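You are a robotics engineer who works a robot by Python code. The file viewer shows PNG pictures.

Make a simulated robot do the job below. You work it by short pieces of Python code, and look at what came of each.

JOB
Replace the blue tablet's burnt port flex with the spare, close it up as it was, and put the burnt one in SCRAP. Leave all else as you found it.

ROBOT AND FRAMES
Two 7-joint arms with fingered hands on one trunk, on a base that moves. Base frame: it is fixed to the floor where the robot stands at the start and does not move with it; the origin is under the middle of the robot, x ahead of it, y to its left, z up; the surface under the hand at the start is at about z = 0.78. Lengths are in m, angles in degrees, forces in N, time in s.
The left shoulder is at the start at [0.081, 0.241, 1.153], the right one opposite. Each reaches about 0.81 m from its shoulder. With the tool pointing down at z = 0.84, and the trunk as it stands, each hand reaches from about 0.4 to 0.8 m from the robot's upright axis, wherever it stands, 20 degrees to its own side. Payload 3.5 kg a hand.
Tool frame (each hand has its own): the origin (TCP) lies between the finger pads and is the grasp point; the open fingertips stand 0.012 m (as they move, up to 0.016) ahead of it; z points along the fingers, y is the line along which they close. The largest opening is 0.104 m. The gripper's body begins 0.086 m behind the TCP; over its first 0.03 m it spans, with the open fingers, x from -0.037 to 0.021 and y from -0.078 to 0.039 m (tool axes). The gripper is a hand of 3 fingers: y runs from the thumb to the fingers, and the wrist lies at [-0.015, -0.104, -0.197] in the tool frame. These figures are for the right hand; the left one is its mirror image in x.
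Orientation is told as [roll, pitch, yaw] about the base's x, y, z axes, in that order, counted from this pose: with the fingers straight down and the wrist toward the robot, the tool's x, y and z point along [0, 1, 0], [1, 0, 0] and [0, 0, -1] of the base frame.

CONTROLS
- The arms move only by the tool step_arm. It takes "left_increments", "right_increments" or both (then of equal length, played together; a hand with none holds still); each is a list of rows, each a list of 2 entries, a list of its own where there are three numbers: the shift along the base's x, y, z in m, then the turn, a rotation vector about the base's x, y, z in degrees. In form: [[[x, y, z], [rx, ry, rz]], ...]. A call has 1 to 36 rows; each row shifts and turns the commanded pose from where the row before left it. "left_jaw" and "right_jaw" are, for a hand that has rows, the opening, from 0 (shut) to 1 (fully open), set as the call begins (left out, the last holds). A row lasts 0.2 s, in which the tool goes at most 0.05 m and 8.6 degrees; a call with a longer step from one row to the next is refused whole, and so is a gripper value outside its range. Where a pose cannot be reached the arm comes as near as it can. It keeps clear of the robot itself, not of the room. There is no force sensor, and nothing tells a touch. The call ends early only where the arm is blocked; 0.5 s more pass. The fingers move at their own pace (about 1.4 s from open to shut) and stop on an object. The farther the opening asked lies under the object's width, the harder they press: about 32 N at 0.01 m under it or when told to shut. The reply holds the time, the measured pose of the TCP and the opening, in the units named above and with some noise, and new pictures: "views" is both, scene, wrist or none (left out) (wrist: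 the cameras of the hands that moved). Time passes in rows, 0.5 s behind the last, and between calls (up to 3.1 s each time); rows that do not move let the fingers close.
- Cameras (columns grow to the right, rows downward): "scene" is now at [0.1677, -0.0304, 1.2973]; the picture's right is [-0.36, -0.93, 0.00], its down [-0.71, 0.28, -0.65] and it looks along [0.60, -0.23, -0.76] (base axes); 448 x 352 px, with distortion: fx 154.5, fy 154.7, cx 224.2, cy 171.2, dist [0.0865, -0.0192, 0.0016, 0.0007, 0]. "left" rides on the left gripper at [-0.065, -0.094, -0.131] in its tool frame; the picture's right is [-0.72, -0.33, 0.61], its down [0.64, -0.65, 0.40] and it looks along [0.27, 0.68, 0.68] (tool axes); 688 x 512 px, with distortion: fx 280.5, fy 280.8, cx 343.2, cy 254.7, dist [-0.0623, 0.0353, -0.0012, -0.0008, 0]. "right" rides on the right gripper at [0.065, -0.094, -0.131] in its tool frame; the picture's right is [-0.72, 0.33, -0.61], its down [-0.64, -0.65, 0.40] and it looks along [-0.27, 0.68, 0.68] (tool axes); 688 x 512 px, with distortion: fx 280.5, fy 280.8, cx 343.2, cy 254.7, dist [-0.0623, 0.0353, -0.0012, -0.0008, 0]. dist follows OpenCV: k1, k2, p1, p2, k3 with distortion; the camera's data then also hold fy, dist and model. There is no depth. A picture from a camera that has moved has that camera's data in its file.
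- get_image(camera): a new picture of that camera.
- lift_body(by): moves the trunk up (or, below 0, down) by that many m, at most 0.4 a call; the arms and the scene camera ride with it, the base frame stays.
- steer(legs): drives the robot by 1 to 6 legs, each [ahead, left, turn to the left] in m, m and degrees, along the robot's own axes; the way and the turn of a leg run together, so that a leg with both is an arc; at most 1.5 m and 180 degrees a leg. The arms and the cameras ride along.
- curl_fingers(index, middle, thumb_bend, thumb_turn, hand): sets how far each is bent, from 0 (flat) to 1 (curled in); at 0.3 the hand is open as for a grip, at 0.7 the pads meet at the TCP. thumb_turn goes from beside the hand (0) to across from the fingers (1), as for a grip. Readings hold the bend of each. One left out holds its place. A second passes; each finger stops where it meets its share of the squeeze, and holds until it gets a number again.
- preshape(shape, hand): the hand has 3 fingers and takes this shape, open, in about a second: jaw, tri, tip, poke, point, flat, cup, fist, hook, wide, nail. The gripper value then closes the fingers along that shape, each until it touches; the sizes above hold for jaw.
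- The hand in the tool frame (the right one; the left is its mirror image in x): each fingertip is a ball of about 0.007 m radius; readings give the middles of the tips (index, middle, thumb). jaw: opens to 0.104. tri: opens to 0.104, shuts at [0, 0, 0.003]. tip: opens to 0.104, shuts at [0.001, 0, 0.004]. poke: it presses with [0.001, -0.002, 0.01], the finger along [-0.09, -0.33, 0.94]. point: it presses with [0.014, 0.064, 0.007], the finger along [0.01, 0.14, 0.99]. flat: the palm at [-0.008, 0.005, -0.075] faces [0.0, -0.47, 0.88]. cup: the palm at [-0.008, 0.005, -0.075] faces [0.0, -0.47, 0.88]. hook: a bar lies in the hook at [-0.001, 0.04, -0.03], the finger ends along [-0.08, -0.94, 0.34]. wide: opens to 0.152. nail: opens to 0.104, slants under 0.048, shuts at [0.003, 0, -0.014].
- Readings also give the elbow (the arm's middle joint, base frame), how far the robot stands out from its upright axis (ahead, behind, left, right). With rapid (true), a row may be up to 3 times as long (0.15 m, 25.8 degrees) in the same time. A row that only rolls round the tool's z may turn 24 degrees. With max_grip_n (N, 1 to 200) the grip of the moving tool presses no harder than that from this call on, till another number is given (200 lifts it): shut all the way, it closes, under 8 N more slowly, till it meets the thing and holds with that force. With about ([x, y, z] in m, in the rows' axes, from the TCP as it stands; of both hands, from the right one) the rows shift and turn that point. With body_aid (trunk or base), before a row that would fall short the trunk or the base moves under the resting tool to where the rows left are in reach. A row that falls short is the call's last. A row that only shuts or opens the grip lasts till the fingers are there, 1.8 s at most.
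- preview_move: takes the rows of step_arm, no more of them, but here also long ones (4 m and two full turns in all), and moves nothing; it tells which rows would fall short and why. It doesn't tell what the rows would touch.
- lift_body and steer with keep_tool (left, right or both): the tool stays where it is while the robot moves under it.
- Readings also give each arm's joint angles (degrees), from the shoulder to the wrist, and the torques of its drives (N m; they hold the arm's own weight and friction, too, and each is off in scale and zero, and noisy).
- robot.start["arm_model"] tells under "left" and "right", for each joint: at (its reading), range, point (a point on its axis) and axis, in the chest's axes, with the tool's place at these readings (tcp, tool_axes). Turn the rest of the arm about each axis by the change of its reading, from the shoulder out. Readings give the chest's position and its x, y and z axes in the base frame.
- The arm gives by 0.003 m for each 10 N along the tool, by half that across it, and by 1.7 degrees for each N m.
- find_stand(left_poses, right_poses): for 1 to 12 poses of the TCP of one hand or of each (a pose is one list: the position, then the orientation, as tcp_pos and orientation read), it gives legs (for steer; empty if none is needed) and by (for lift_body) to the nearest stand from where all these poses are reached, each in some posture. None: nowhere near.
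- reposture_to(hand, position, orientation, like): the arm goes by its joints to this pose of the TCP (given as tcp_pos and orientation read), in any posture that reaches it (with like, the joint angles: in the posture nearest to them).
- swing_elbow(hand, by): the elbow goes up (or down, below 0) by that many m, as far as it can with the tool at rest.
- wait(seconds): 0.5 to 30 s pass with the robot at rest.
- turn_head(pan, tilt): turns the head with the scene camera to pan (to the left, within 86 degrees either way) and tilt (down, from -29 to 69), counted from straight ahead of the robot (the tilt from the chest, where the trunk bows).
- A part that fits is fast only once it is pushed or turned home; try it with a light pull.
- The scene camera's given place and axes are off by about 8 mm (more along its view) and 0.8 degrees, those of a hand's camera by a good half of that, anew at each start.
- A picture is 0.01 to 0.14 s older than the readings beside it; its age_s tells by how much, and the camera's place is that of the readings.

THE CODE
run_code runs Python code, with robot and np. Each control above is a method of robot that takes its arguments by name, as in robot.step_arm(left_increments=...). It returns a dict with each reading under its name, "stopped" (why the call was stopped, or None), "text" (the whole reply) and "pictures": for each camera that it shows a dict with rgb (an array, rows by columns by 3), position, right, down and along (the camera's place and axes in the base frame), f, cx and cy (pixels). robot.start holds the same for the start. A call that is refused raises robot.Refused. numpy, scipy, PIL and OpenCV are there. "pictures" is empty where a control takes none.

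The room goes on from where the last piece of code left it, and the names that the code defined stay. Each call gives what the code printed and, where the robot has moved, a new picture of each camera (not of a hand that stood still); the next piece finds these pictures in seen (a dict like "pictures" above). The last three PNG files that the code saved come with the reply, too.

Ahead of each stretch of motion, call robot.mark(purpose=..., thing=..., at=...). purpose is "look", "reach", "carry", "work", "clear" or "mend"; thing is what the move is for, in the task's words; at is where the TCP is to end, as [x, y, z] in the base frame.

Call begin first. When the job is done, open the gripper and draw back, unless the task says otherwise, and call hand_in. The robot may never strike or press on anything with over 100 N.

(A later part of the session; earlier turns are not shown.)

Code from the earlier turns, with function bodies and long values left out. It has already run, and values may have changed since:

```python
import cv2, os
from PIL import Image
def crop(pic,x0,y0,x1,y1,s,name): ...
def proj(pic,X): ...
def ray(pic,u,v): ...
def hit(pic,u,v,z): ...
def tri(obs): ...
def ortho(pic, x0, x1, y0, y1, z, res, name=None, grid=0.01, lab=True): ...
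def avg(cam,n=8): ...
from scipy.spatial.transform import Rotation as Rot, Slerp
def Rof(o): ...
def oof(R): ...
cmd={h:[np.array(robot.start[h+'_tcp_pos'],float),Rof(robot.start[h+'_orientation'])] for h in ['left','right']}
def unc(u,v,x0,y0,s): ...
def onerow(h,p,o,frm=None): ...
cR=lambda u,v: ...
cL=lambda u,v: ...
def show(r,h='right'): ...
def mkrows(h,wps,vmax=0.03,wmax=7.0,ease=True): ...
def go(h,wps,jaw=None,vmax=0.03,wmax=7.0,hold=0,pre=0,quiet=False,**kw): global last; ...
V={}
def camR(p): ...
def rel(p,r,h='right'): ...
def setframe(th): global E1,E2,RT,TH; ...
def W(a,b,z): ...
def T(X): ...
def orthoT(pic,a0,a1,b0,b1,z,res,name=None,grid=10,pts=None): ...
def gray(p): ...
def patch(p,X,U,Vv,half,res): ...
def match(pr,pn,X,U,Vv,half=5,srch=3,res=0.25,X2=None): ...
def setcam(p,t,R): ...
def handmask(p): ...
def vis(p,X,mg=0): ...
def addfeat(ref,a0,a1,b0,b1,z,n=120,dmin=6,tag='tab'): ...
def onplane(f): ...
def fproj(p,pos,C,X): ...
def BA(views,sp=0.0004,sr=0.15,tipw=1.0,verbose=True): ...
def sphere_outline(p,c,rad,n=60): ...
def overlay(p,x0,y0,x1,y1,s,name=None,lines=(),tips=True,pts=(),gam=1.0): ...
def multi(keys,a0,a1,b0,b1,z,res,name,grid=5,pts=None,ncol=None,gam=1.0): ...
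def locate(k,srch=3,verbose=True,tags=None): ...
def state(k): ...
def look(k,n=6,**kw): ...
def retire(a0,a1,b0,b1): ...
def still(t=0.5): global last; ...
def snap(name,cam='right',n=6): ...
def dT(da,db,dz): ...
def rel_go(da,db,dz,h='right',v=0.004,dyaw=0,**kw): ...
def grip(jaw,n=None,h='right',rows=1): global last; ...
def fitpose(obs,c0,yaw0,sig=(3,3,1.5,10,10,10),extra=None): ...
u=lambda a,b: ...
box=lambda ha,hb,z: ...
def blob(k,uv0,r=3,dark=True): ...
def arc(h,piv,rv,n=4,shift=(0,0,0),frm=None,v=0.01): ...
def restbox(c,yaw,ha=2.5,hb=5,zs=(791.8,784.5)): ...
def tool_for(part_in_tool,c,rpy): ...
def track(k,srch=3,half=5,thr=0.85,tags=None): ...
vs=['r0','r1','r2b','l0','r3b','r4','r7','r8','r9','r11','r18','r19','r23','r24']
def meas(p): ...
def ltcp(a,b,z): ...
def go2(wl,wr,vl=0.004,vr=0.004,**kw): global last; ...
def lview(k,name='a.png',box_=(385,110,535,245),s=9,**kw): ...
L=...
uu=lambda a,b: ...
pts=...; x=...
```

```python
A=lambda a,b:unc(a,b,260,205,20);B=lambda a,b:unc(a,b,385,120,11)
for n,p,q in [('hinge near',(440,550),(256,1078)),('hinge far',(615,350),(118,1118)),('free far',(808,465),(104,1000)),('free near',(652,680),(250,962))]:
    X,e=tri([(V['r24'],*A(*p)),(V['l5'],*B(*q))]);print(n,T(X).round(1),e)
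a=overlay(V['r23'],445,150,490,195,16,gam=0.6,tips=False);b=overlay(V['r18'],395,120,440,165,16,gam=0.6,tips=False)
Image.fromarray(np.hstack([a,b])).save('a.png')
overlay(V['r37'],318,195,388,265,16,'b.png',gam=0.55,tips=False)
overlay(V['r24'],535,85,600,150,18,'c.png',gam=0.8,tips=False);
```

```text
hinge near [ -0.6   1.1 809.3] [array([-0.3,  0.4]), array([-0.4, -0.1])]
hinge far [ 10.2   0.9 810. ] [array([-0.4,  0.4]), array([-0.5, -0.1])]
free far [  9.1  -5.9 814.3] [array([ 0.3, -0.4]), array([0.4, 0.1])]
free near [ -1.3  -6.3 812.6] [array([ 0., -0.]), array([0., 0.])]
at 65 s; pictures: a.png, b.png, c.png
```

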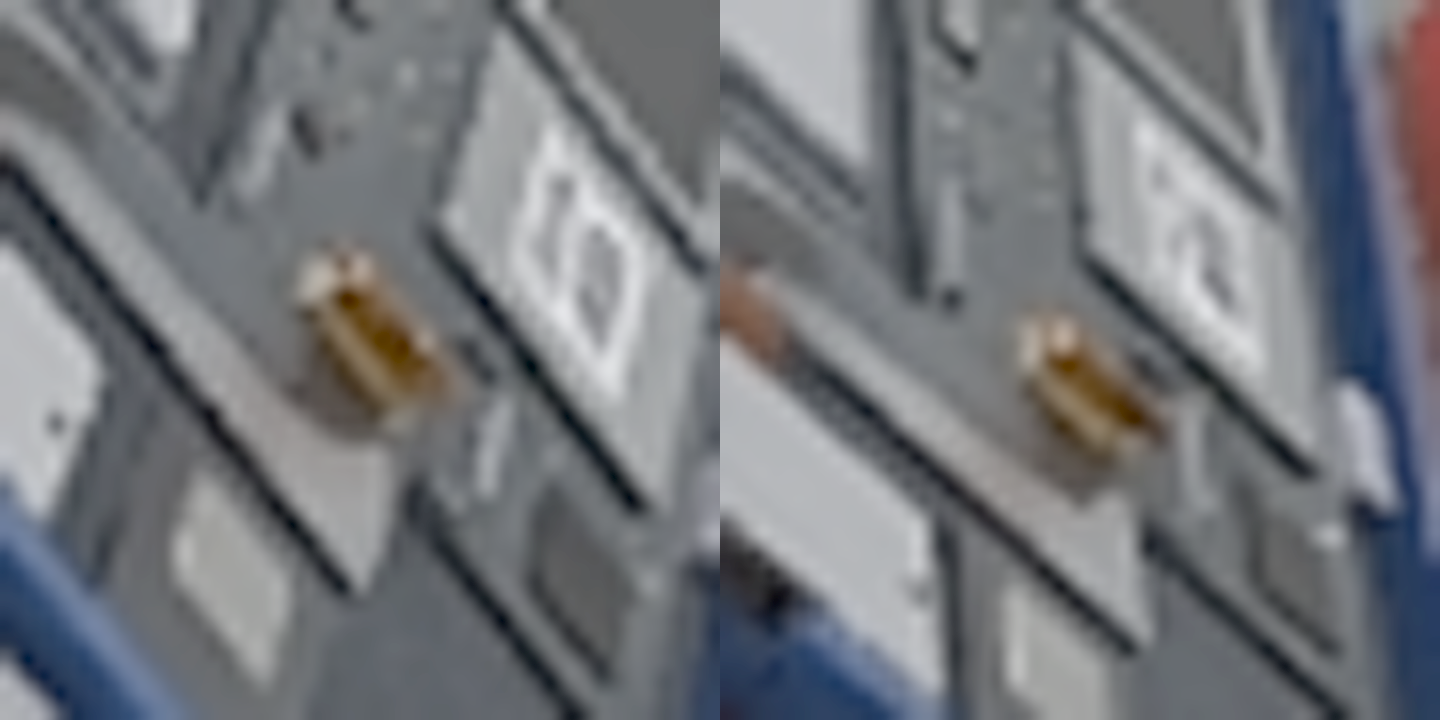

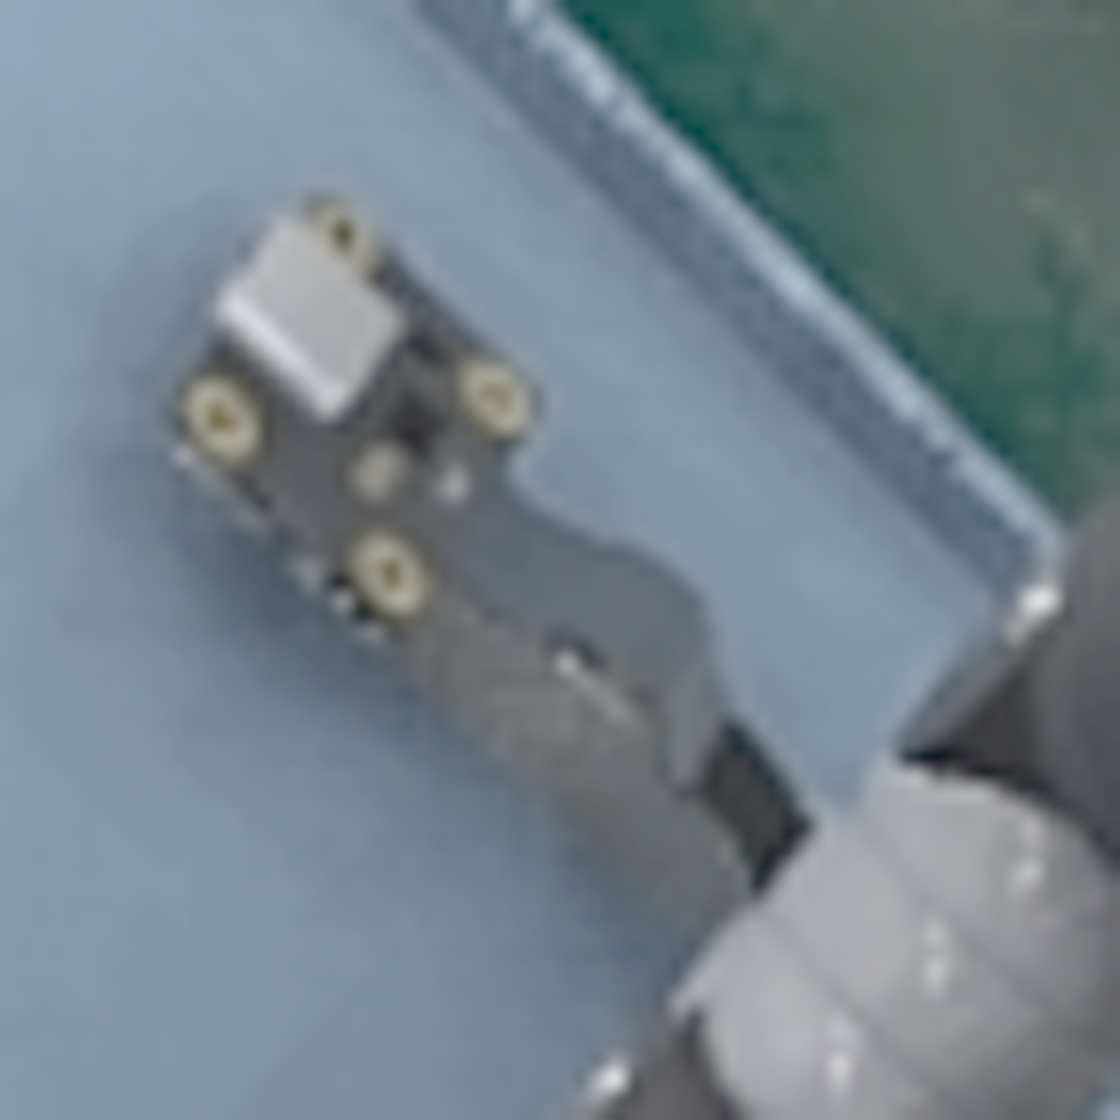

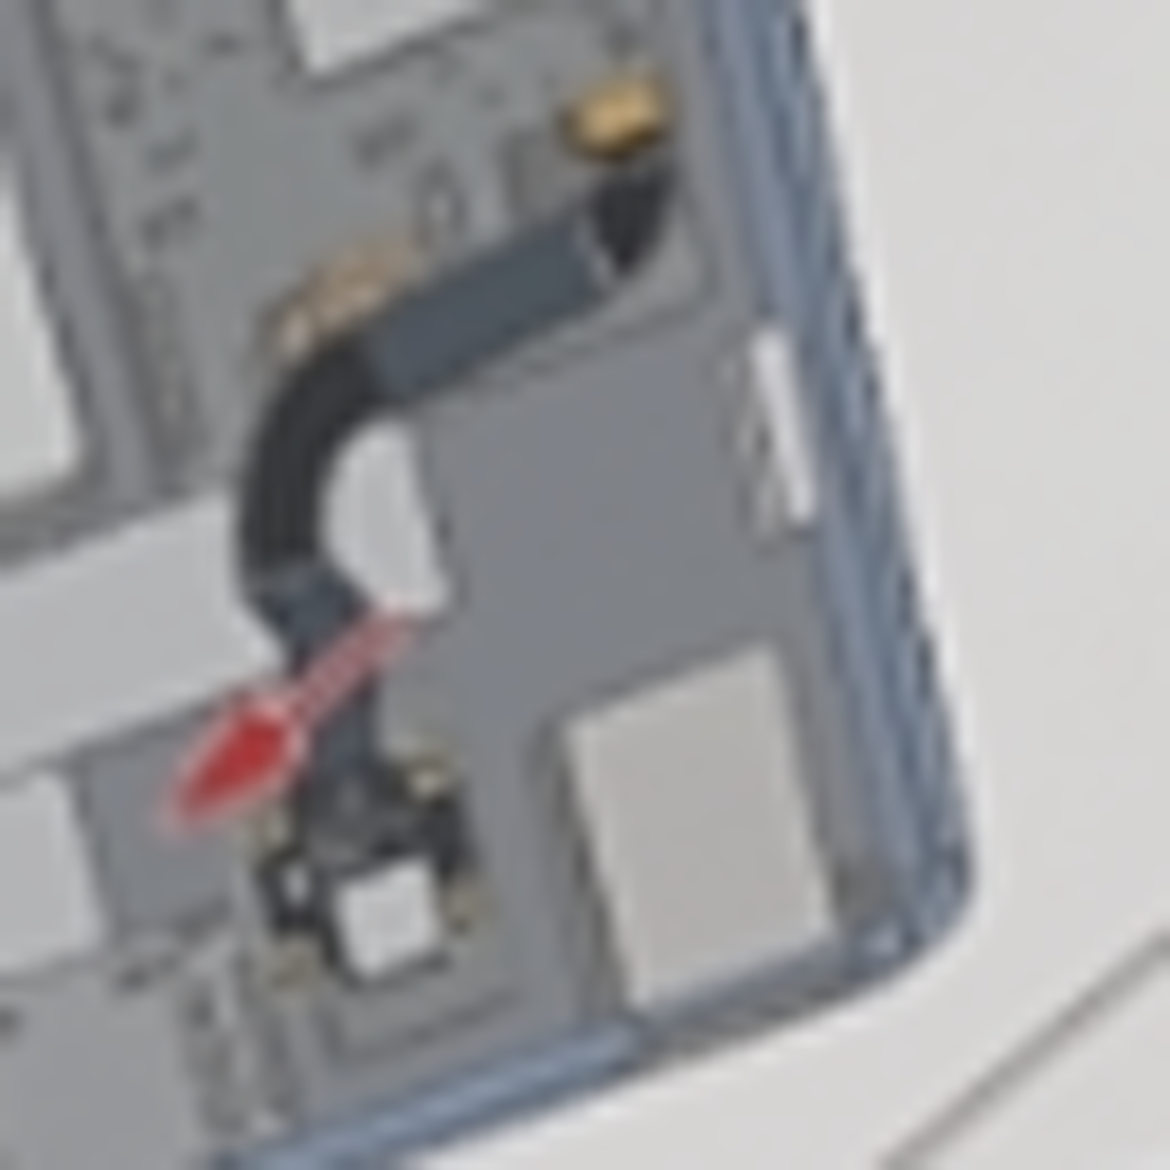

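```python
a=overlay(V['r0'],160,0,280,100,6,tips=False);b=overlay(V['l0'],380,150,480,250,6,tips=False)
Image.fromarray(np.hstack([a,b])).save('a.png')
for nm,p,q in [('near right',(219,73),(467,205)),('far right',(272,79),(448,165)),('far left',(233,19),(392,195)),('near left',(171,0),(403,234))]:
    X,e=tri([(V['r0'],*p),(V['l0'],*q)]);print(nm,X.round(3),T(X).round(0),e)
for o in ([0,0,-20],[0,-25,0],[0,-35,10],[0,-25,30]):
    rows=[onerow('right',[0.55,-0.17,0.87],[0,0,-20]),onerow('right',[0.79,-0.06,0.83],o,frm=(np.array([0.55,-0.17,0.87]),Rof([0,0,-20])))]
    print(o,robot.preview_move(right_increments=rows)['text'][:400])
```

```text
near right [ 0.736 -0.082  0.807] [115.  98. 807.] [array([-1.6,  0.4]), array([-0.3, -1.3])]
far right [ 0.843 -0.117  0.805] [227. 102. 805.] [array([ 0., -0.]), array([0., 0.])]
far left [0.892 0.005 0.802] [232. 233. 802.] [array([-0.2,  0.1]), array([-0. , -0.2])]
near left [0.785 0.038 0.803] [120. 228. 803.] [array([-1.7,  0.2]), array([-0.3, -1.1])]
[0, 0, -20] right hand would fall short: row 2 (row 2: the arm is stretched; short by 0.069 m and 0.0 degrees; the last pose is in reach with the trunk moved by -0.15 m; with body_aid the robot looks for a place from which the rows are in reach)
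right fingertips at the last pose, as now bent (base frame): [[0.814, -0.066, 0.844], [0.784, -0.067, 0.879], [0.767, -0.049, 0.846]]
[0, -25, 0] right hand would fall short: row 2 (row 2: the arm is stretched; short by 0.005 m and 0.0 degrees; the last pose is in reach with the trunk moved by -0.1 m; with body_aid the robot looks for a place from which the rows are in reach)
right fingertips at the last pose, as now bent (base frame): [[0.807, -0.058, 0.853], [0.766, -0.069, 0.872], [0.76, -0.058, 0.833]]
[0, -35, 10] right hand would fall short: row 2 (row 2: the arm would meet the other arm; short by 0.019 m and 3.0 degrees; the last pose is in reach with the trunk moved by -0.1 m; with body_aid the robot looks for a place from which the rows are in reach)
right fingertips at the last pose, as now bent (base frame): [[0.802, -0.056, 0.855], [0.762, -0.074, 0.868], [0.761, -0.063, 0.828]]
[0, -25, 30] right hand would fall short: row 2 (row 2: the arm is stretched; short by 0.016 m and 3.0 degrees; the last pose is in reach with the trunk moved by -0.1 m; with body_aid the robot looks for a place from which the rows are in reach)
right fingertips at the last pose, as now bent (base frame): [[0.803, -0.05, 0.853], [0.774, -0.08, 0.872], [0.763, -0.073, 0.833]]
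at 65 s; pictures: scene, a.png
```

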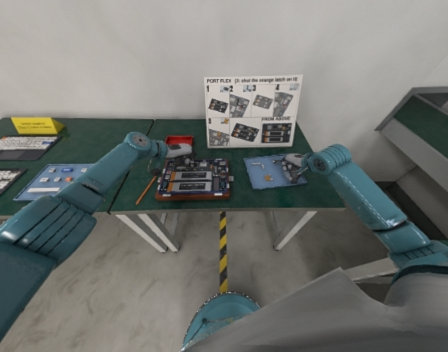

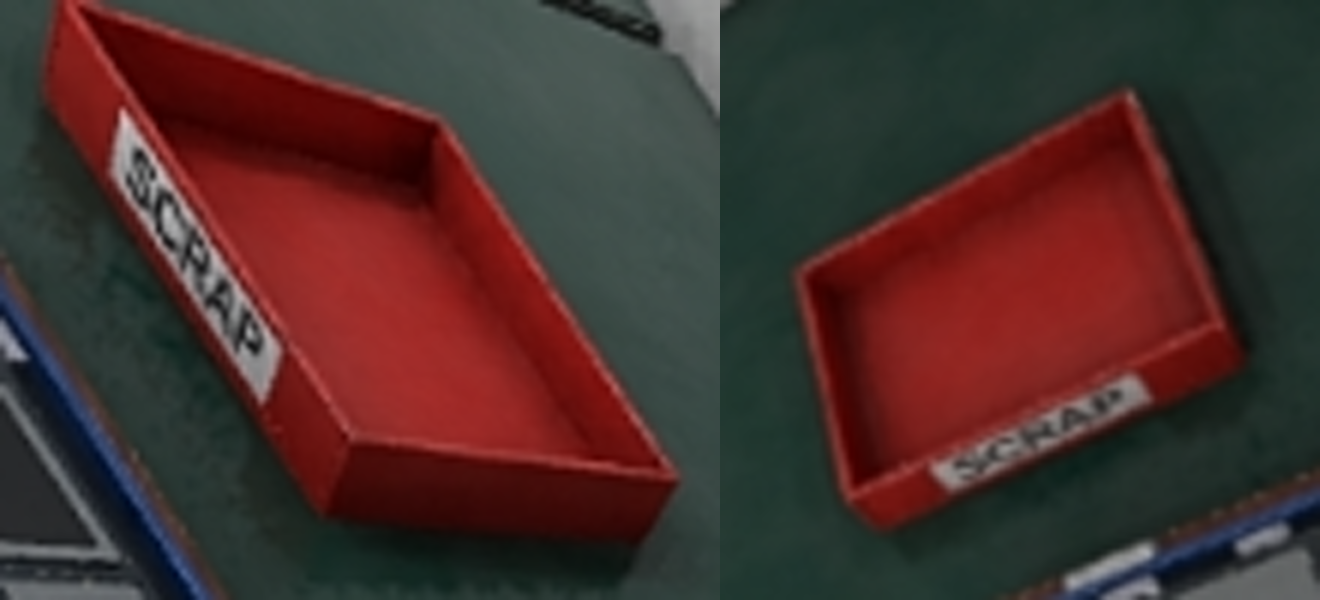

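```python
def RTrot(yaw,roll_a=0,pitch_b=0):  # hand yaw (base), then tilt about tablet axes
    return Rot.from_rotvec(E1*roll_a+E2*pitch_b,degrees=True).as_matrix()@Rof([0,0,yaw])
Rl_=RTrot(70,4);thumb0=np.array([0.0022,-0.0157,-0.0149])
def tcp_for(pt_tool,a,b,z,Rr): return W(a,b,z)-Rr@pt_tool
cl,RLc=cmd['left'];c,Rr=cmd['right']
pl=cl+dT(1,45,0.5)
wl=[(cl+dT(0,0,14),RLc,0.007),(pl+dT(0,0,13),RLc,0.015),(pl,RLc,0.004)]
ph=tcp_for(thumb0,4.4,-15,829,Rl_)
wr=[(c+dT(0,0,16),Rr,0.008),(W(-25,-270,835),[0,0,-5],0.03),(W(0,-50,845),[0,0,60],0.03),(ph+dT(0,0,8),Rl_,0.02)]
robot.mark(purpose='reach',thing='orange latch',at=list(map(float,ph+dT(0,0,-9))))
r=go2(wl,wr)
r=go('right',[(ph,Rl_)],vmax=0.002,jaw=0.15)
still()
look('r40',srch=5)
lview('l6','b.png',(380,110,500,230),10)
overlay(V['r40'],150,240,390,440,6,'a.png',gam=0.6);
```

```text
t 68.6 stop None | pos [0.6524, -0.0219, 0.8195] ori [-0.3, -15.0, -74.6] w 0.0001 tips [[-0.0022, 0.0009, 0.0032], [0.0084, -0.0039, -0.0471], [-0.0052, -0.003, -0.0407]] bend [0.71, 0.93, 1.0, 1.0]
   q [78.5, -3.6, -61.4, 17.7, 107.3, -55.6, -77.0] tq [13.86, -0.75, 1.81, 1.34, 0.42, 0.14, -0.01] chest [0.0608, -0.0001, 1.1558]
t 68.6 stop None | pos [0.6, -0.1351, 0.8246] ori [-0.2, -4.0, 69.8] w 0.0335 tips [[0.0025, 0.0239, -0.0129], [-0.0094, -0.0032, -0.0481], [0.0016, -0.025, -0.0148]] bend [0.68, 0.93, 0.48, 1.0]
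   q [55.9, 18.8, -29.3, 68.6, 65.9, -77.3, -50.7] tq [13.77, 1.22, 3.12, 3.78, 0.45, 0.18, 0.08] chest [0.0608, -0.0001, 1.1558]
t 69.9 stop None | pos [0.6006, -0.1345, 0.8158] ori [0.0, -3.9, 69.9] w 0.0172 tips [[0.0028, 0.0132, -0.0146], [-0.0093, -0.0042, -0.0476], [0.002, -0.0164, -0.0147]] bend [0.74, 0.93, 0.5, 1.0]
   q [55.6, 18.5, -29.4, 67.4, 65.8, -76.7, -51.6] tq [13.27, 2.2, 3.13, 4.14, 0.44, 0.25, 0.06] chest [0.0608, 0.0, 1.1558]
   cmd [ 0.6008 -0.1357  0.8152] [ 0. -4. 70.] rows 4
t 70.4 stop None | pos [0.6007, -0.1349, 0.8158] ori [0.0, -3.9, 69.9] w 0.0152 tips [[0.0032, 0.0145, -0.0139], [-0.0086, -0.0042, -0.0472], [0.0013, -0.0154, -0.0145]] bend [0.73, 0.93, 0.5, 1.0]
   q [55.6, 18.5, -29.4, 67.4, 65.8, -76.7, -51.6] tq [13.53, 2.16, 3.19, 3.92, 0.47, 0.28, 0.06] chest [0.061, -0.0002, 1.1558]
r40 n 145 med 0.08 vis-meas [ 0.39 -0.29  0.33  0.02  0.01  0.03]
  tcpT [  6.65   2.1  816.13] ori [ 0.02 -3.91 69.93] cmdT [  6.6    1.7  815.23] index [  3.5  15.6 831. ] thumb [  5.3 -14.3 829.5] mid [  4.4   0.7 830.3]
at 70 s; pictures: scene, right, left, b.png, a.png
```

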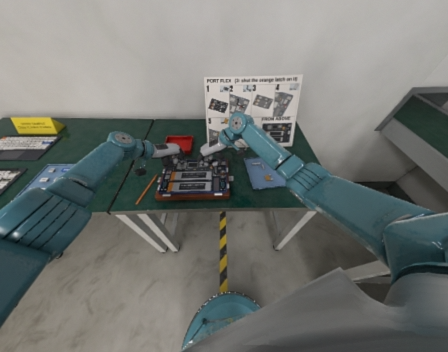

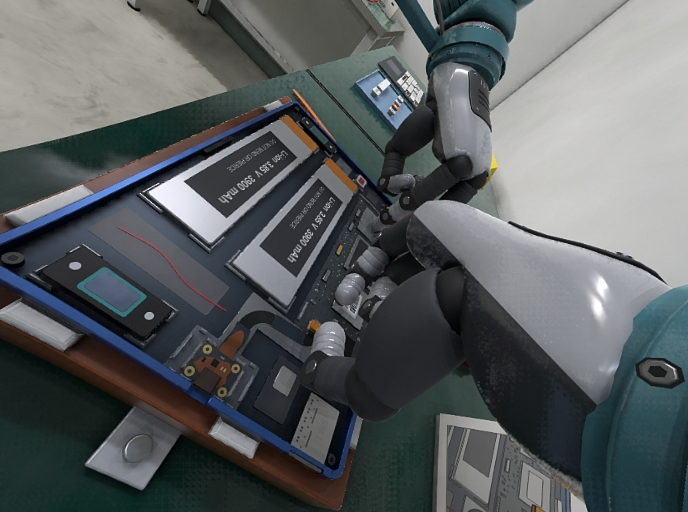

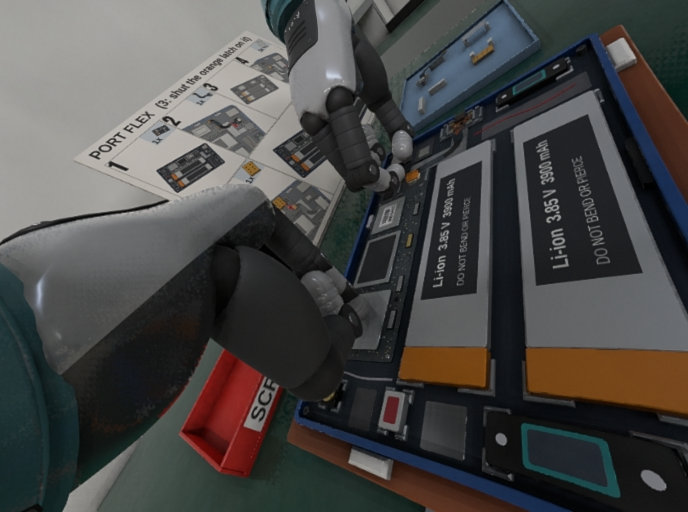

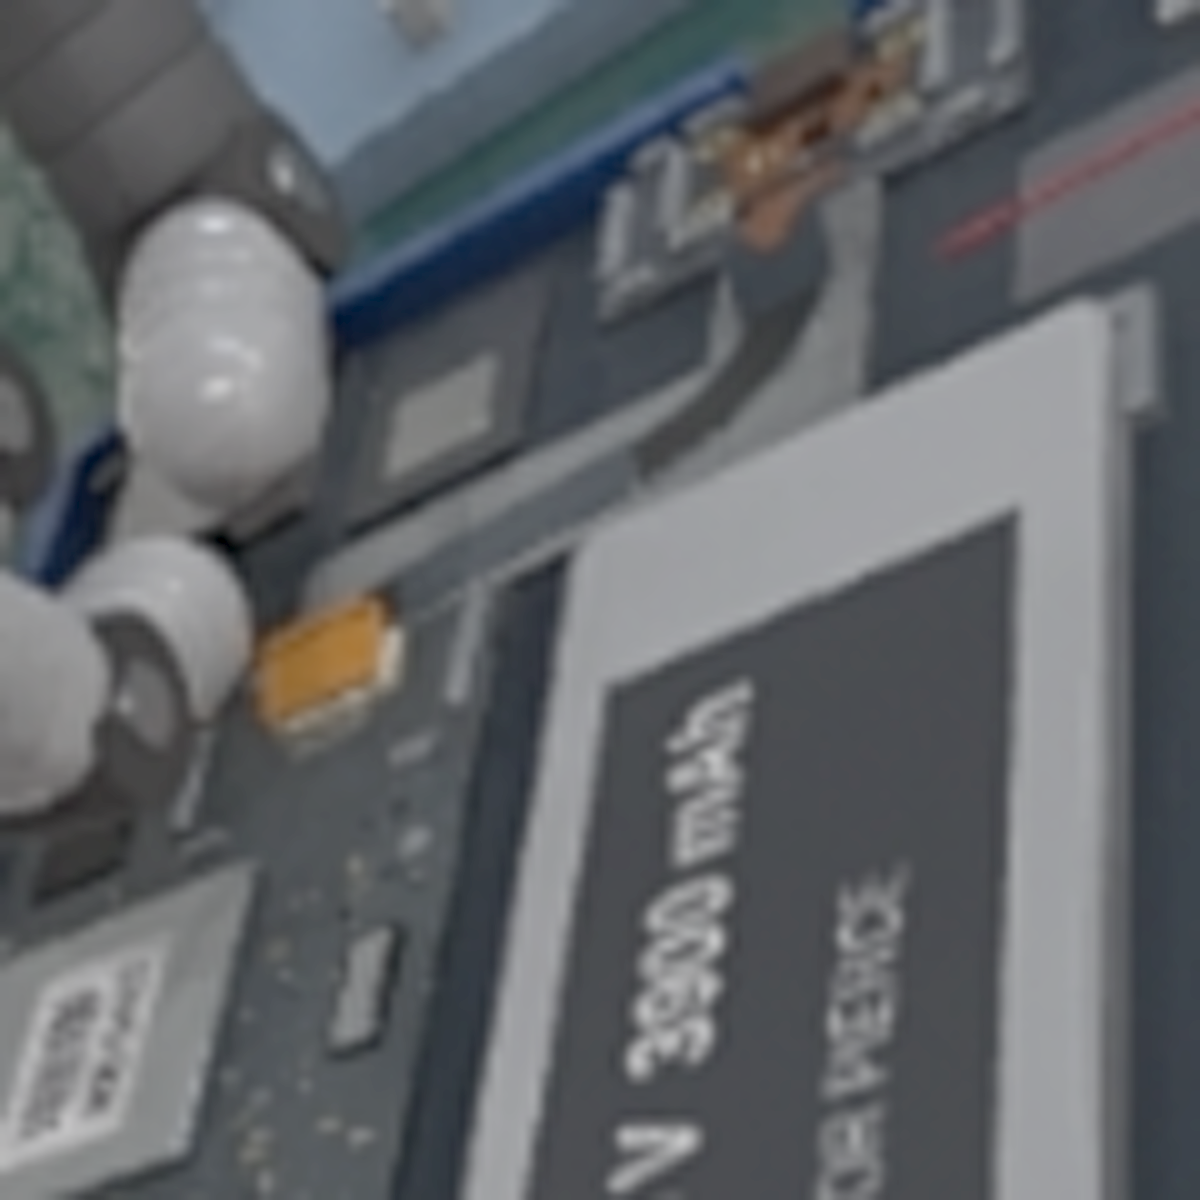

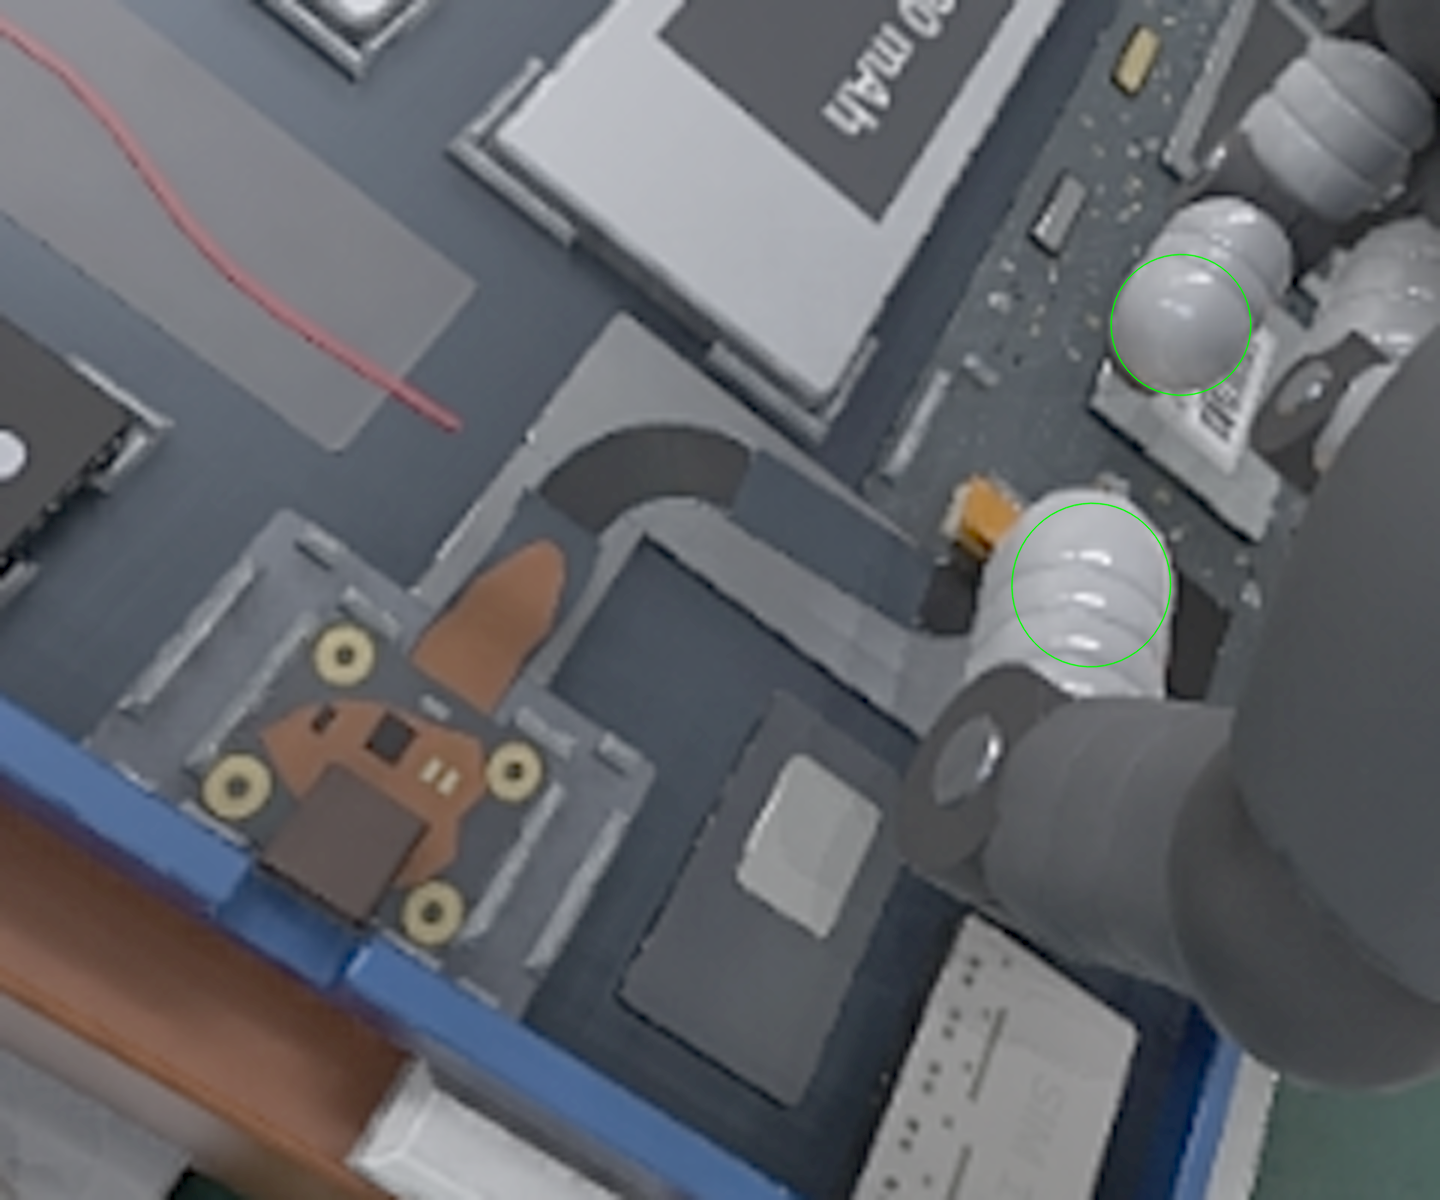

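```python
V['r40']['free']=True
vs=vs+['r40','l1','l5','l6','r29']
for k in ['r40','l1','l5','l6','r29']: track(k,srch=2)
BA(vs,sp=0.0007,sr=0.1,verbose=True)
def hitT(k,uv,ax,val):
    p=V[k];o=T(p['position']);d=ray(p,*uv)@RT;return o+d*(val-o[ax])/d[ax]
state('r40')
B6=lambda a,b:unc(a,b,380,110,10);A40=lambda a,b:unc(a,b,150,240,6)
for aa in [3.5,4.5,5.5]: print('nail edge',hitT('l6',B6(258,527),0,aa).round(1))
overlay(V['l6'],385,120,430,190,16,'b.png',gam=0.6,tips=False,lines=[])
t,Rr=V['r40']['tcp'];thc=t+Rr@np.array([0.002,-0.0157,-0.0147])
c=cv2.resize(V['l6']['rgb'][120:190,385:430],None,fx=16,fy=16,interpolation=cv2.INTER_CUBIC);c=(255*(c/255.)**.6).astype(np.uint8)
cv2.polylines(c,[np.round((sphere_outline(V['l6'],thc,0.0077)-[385,120]+.5)*16-.5).astype(np.int32)],True,(0,255,0),1);Image.fromarray(c).save('b.png')
multi(['r40','l5'],-55,-10,-68,-22,808.6,0.06,'a.png',gam=0.6)
```

```text
mount R [-0.21  6.08 -3.62 -0.41 -0.56 -0.71] +- [0.35 0.33 0.61 0.05 0.05 0.09]
mount L [ 4.15  4.52  1.43 -0.13 -0.4   0.29] +- [0.62 0.6  0.77 0.07 0.07 0.1 ]
r0 180 med 0.12 d [-0.3  -0.54  0.03 -0.05  0.05  0.03]
r1 189 med 0.11 d [ 0.06  0.2  -0.24  0.04 -0.07 -0.05]
r2b 178 med 0.09 d [ 0.2   0.32  0.23 -0.    0.01 -0.06]
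l0 144 med 0.15 d [ 0.03  0.19 -0.19  0.02 -0.02  0.04]
r3b 163 med 0.07 d [-0.26 -0.35  0.36 -0.02 -0.07 -0.05]
r4 144 med 0.07 d [ 0.31 -0.7  -0.08 -0.03 -0.05 -0.03]
r7 147 med 0.07 d [-0.16  0.34 -0.09 -0.04 -0.04 -0.01]
r8 71 med 0.14 d [-0.43  0.4  -0.56  0.03  0.08 -0.01]
r9 66 med 0.12 d [-0.23  0.66  0.44 -0.05 -0.01  0.1 ]
r11 65 med 0.11 d [ 0.12  0.14  0.43  0.02 -0.    0.12]
r18 58 med 0.2 d [ 0.17 -0.47 -0.9  -0.02  0.06 -0.07]
r19 62 med 0.14 d [-0.21 -0.18 -0.5   0.06  0.06  0.01]
r23 73 med 0.13 d [ 0.27 -0.27  0.87  0.06  0.06 -0.01]
r24 145 med 0.09 d [0.29 0.31 0.06 0.   0.04 0.11]
r40 145 med 0.06 d [ 0.26 -0.05  0.59  0.01 -0.01  0.02]
l1 130 med 0.06 d [-0.36  0.19 -0.62  0.02 -0.01 -0.  ]
l5 129 med 0.07 d [ 1.1  -0.42  0.32  0.03 -0.01 -0.03]
l6 138 med 0.09 d [-0.84  0.21  0.49 -0.04  0.04 -0.02]
r29 138 med 0.09 d [ 0.17  0.22 -0.57 -0.03 -0.05 -0.05]
tip r2b [ 0.7 -0.1]
tip r2b [-0.6 -0. ]
tip r0 [0.2 0.2]
  tcpT [  6.69   2.08 816.11] ori [-0.01 -3.92 69.92] cmdT [  6.6    1.7  815.23] index [  3.5  15.6 831. ] thumb [  5.4 -14.3 829.5] mid [  4.4   0.7 830.2]
nail edge [  3.5  -5.9 823. ]
nail edge [  4.5  -7.8 822.1]
nail edge [  5.5  -9.6 821.1]
at 70 s; pictures: b.png, a.png
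```

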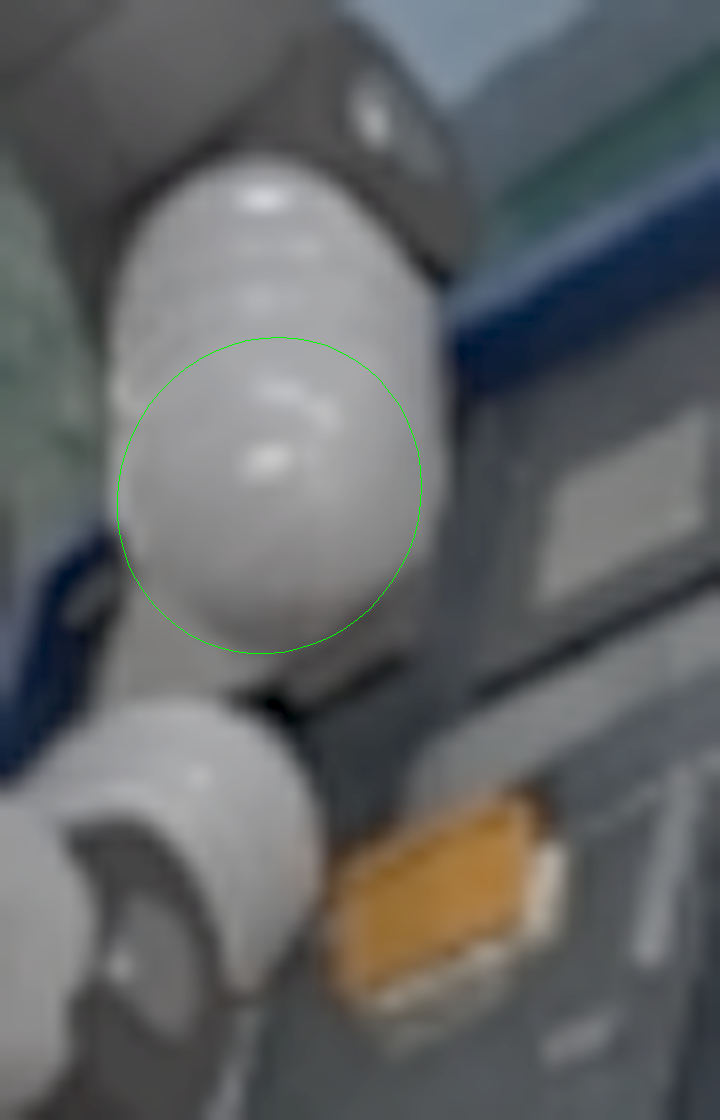

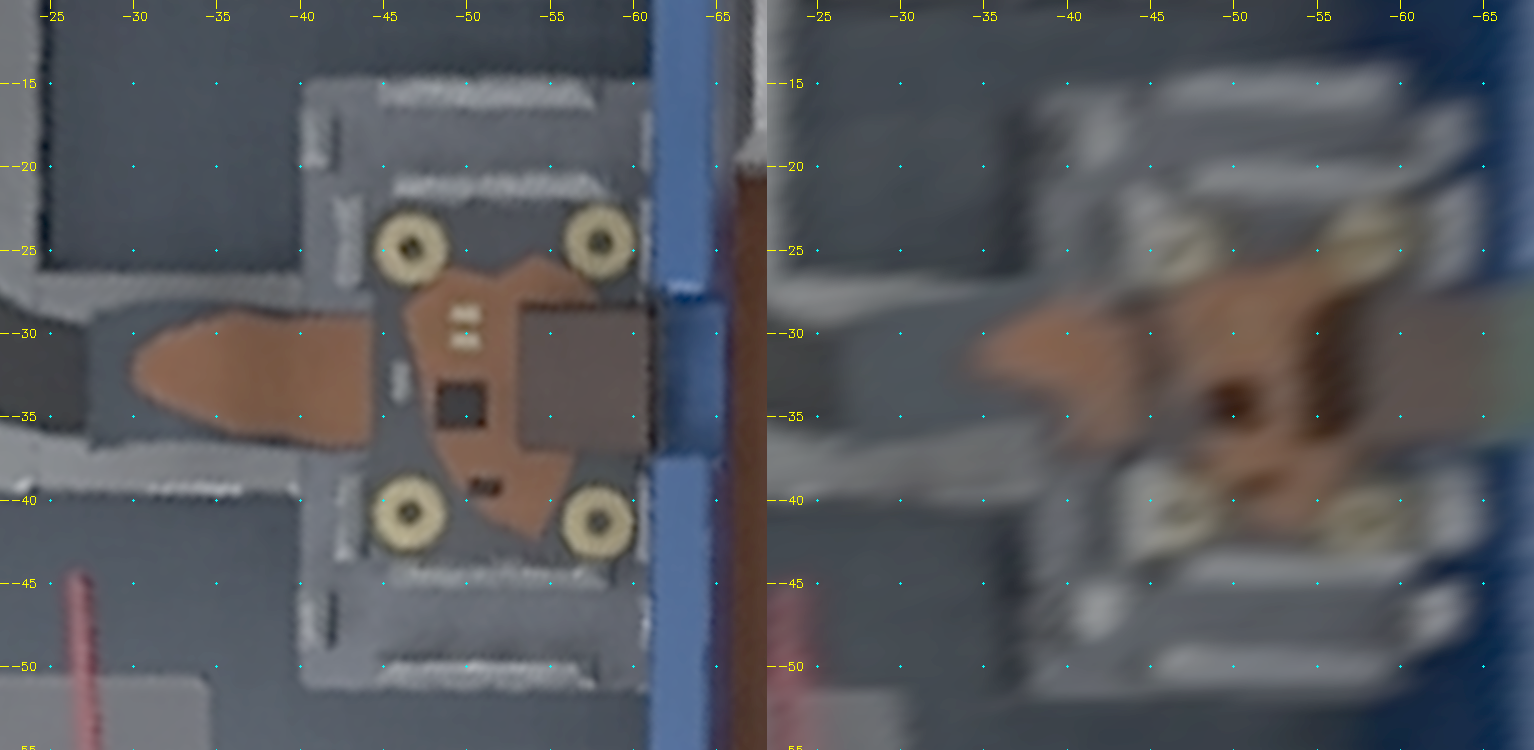

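```python
def latch(th,hb=1.0,hz=809.6,Ln=8.0,a0=-1.2,a1=10.2):
    b=hb-Ln*np.cos(np.radians(th));z=hz+Ln*np.sin(np.radians(th))
    return [W(a0,hb,hz),W(a1,hb,hz),W(a1,b,z),W(a0,b,z),W(a0,hb,hz)]
def around(k,X,half,s,**kw):
    uv=proj(V[k],X)[0];x0,y0=int(uv[0])-half,int(uv[1])-half
    kw.setdefault('gam',0.6);kw.setdefault('tips',False)
    return overlay(V[k],x0,y0,x0+2*half,y0+2*half,s,**kw)
Xl=W(4.4,-2,811)
ims=[around(k,Xl,16,14,lines=[latch(27)]) for k in ['r40','r29','l5','l6','r23','r18']]
Image.fromarray(np.vstack([np.hstack(ims[:3]),np.hstack(ims[3:])])).save('a.png')
```

```text
at 70 s; pictures: a.png
```

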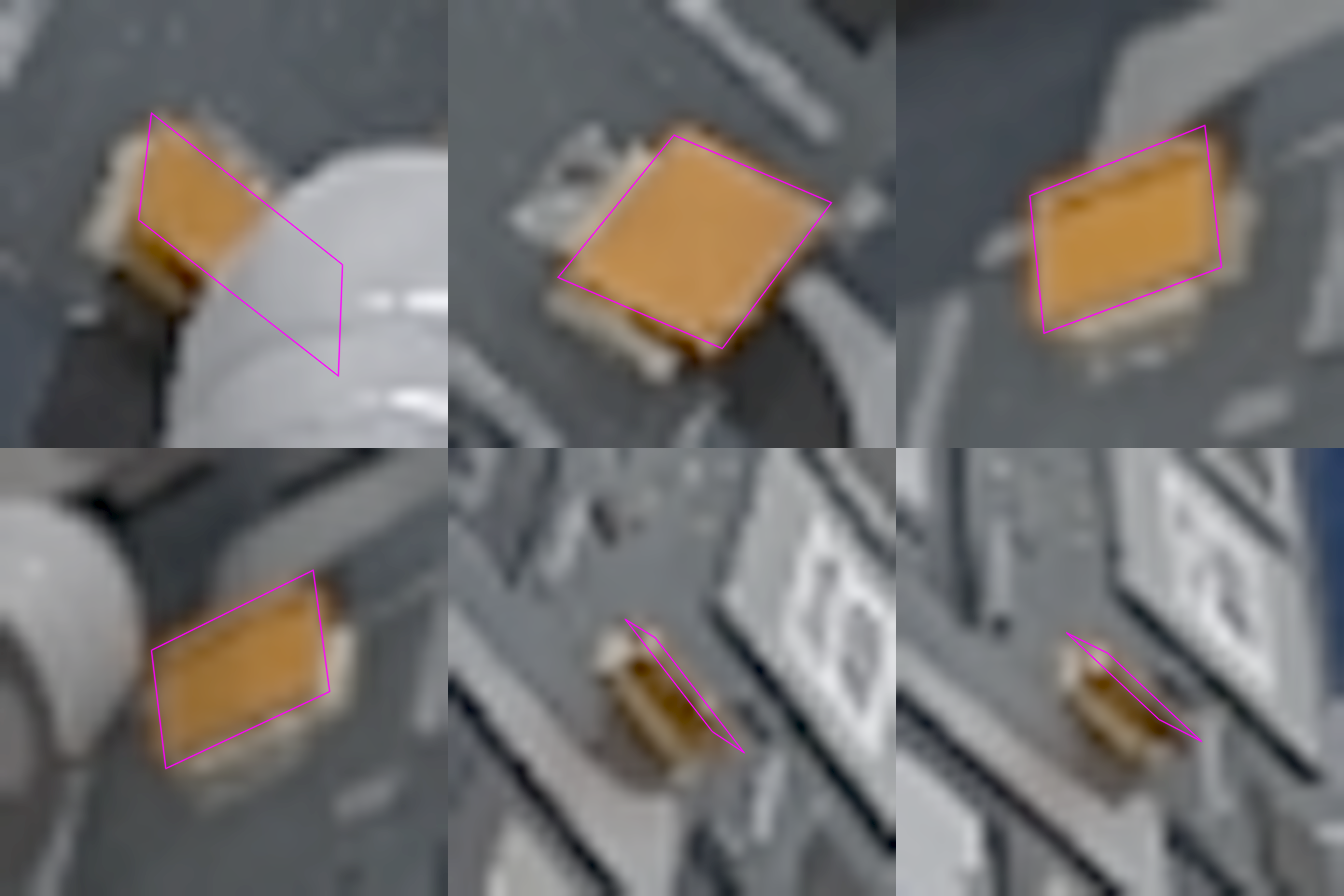

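```python
c0,Rr=cmd['right'][0].copy(),cmd['right'][1].copy()
def nailto(b,z,v): return (c0+dT(0,b+7.9,z-822.0),Rr,v)
r=go('right',[nailto(-9.5,815,0.004),nailto(-9.0,811.2,0.002),nailto(-5.6,811.0,0.0015)])
look('r41',srch=3)
snap('l7','left');locate('l7',verbose=False)
ims=[around(k,Xl+[0,0,0.003],26,13,lines=[latch(27)]) for k in ['r41','l7']]
Image.fromarray(np.hstack(ims)).save('a.png')
```

```text
t 72.1 stop None | pos [0.6028, -0.1338, 0.8049] ori [0.1, -4.0, 69.8] w 0.0152 tips [[0.003, 0.0152, -0.0126], [-0.0086, -0.0042, -0.0472], [0.0013, -0.0154, -0.0145]] bend [0.73, 0.93, 0.5, 1.0]
   q [55.3, 17.8, -29.6, 65.3, 65.6, -75.3, -53.2] tq [13.61, 1.36, 3.02, 3.84, 0.51, 0.33, 0.03] chest [0.0611, -0.0003, 1.1558]
   cmd [ 0.6016 -0.1335  0.8042] [ 0. -4. 70.] rows 6
r41 n 139 med 0.08 vis-meas [-0.37 -0.42 -0.89 -0.13 -0.04  0.09]
  tcpT [  7.49   3.71 804.01] ori [ 0.02 -3.89 69.89] cmdT [  6.6    4.   804.23] index [  4.5  18.  817.6] thumb [  6.2 -12.6 817.4] mid [  5.3   2.7 817.5]
at 72 s; pictures: scene, right, a.png
```

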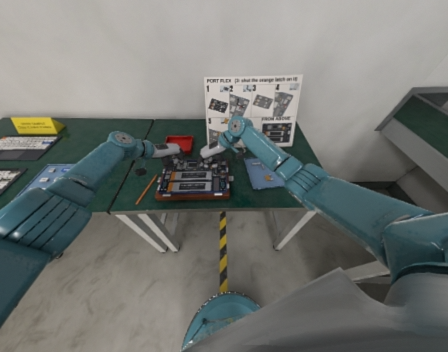

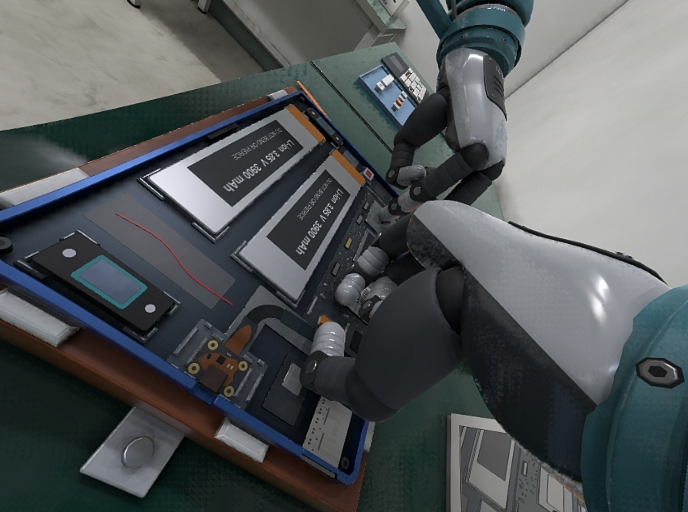

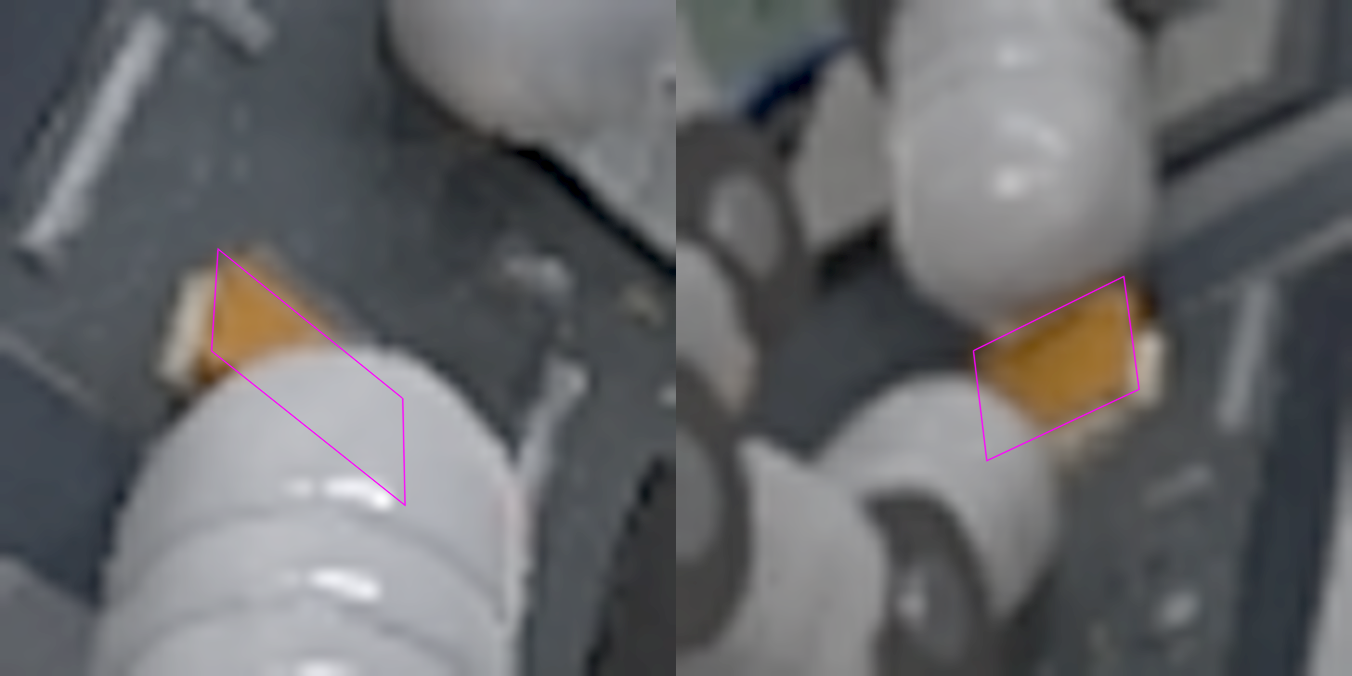

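```python
c0,Rr=cmd['right'][0].copy(),cmd['right'][1].copy()
def nailto(b,z,v): return (c0+dT(-0.5,b+6.3,z-809.9),Rr,v)
robot.mark(purpose='work',thing='orange latch (open it)',at=list(map(float,nailto(-0.4,815.7,1)[0])))
r=go('right',[nailto(-5.7,811.7,0.0015),nailto(-4.2,813.5,0.0015),nailto(-2.5,814.9,0.0015),nailto(-0.4,815.7,0.0015)])
look('r42',srch=3)
snap('l8','left');locate('l8',verbose=False)
ims=[around(k,Xl+[0,0,0.005],26,13,lines=[latch(90)]) for k in ['r42','l8']]
Image.fromarray(np.hstack(ims)).save('a.png')
```

```text
t 73.8 stop None | pos [0.6038, -0.1274, 0.8104] ori [0.0, -3.9, 69.8] w 0.0153 tips [[0.0026, 0.0149, -0.0141], [-0.0086, -0.0042, -0.0472], [0.0013, -0.0154, -0.0145]] bend [0.73, 0.93, 0.5, 1.0]
   q [56.0, 17.3, -29.9, 65.5, 65.2, -75.6, -52.2] tq [13.24, 1.56, 3.11, 4.13, 0.49, 0.31, 0.04] chest [0.0609, -0.0001, 1.1558]
   cmd [ 0.6031 -0.1278  0.81  ] [ 0. -4. 70.] rows 6
r42 n 142 med 0.08 vis-meas [ 0.25 -0.28 -0.23 -0.   -0.01  0.13]
  tcpT [  6.86  10.21 810.17] ori [-0.01 -3.9  69.93] cmdT [  6.1    9.9  810.03] index [  4.3  24.1 825.2] thumb [  5.5  -6.1 823.6] mid [  4.9   9.  824.4]
at 74 s; pictures: scene, right, a.png
```

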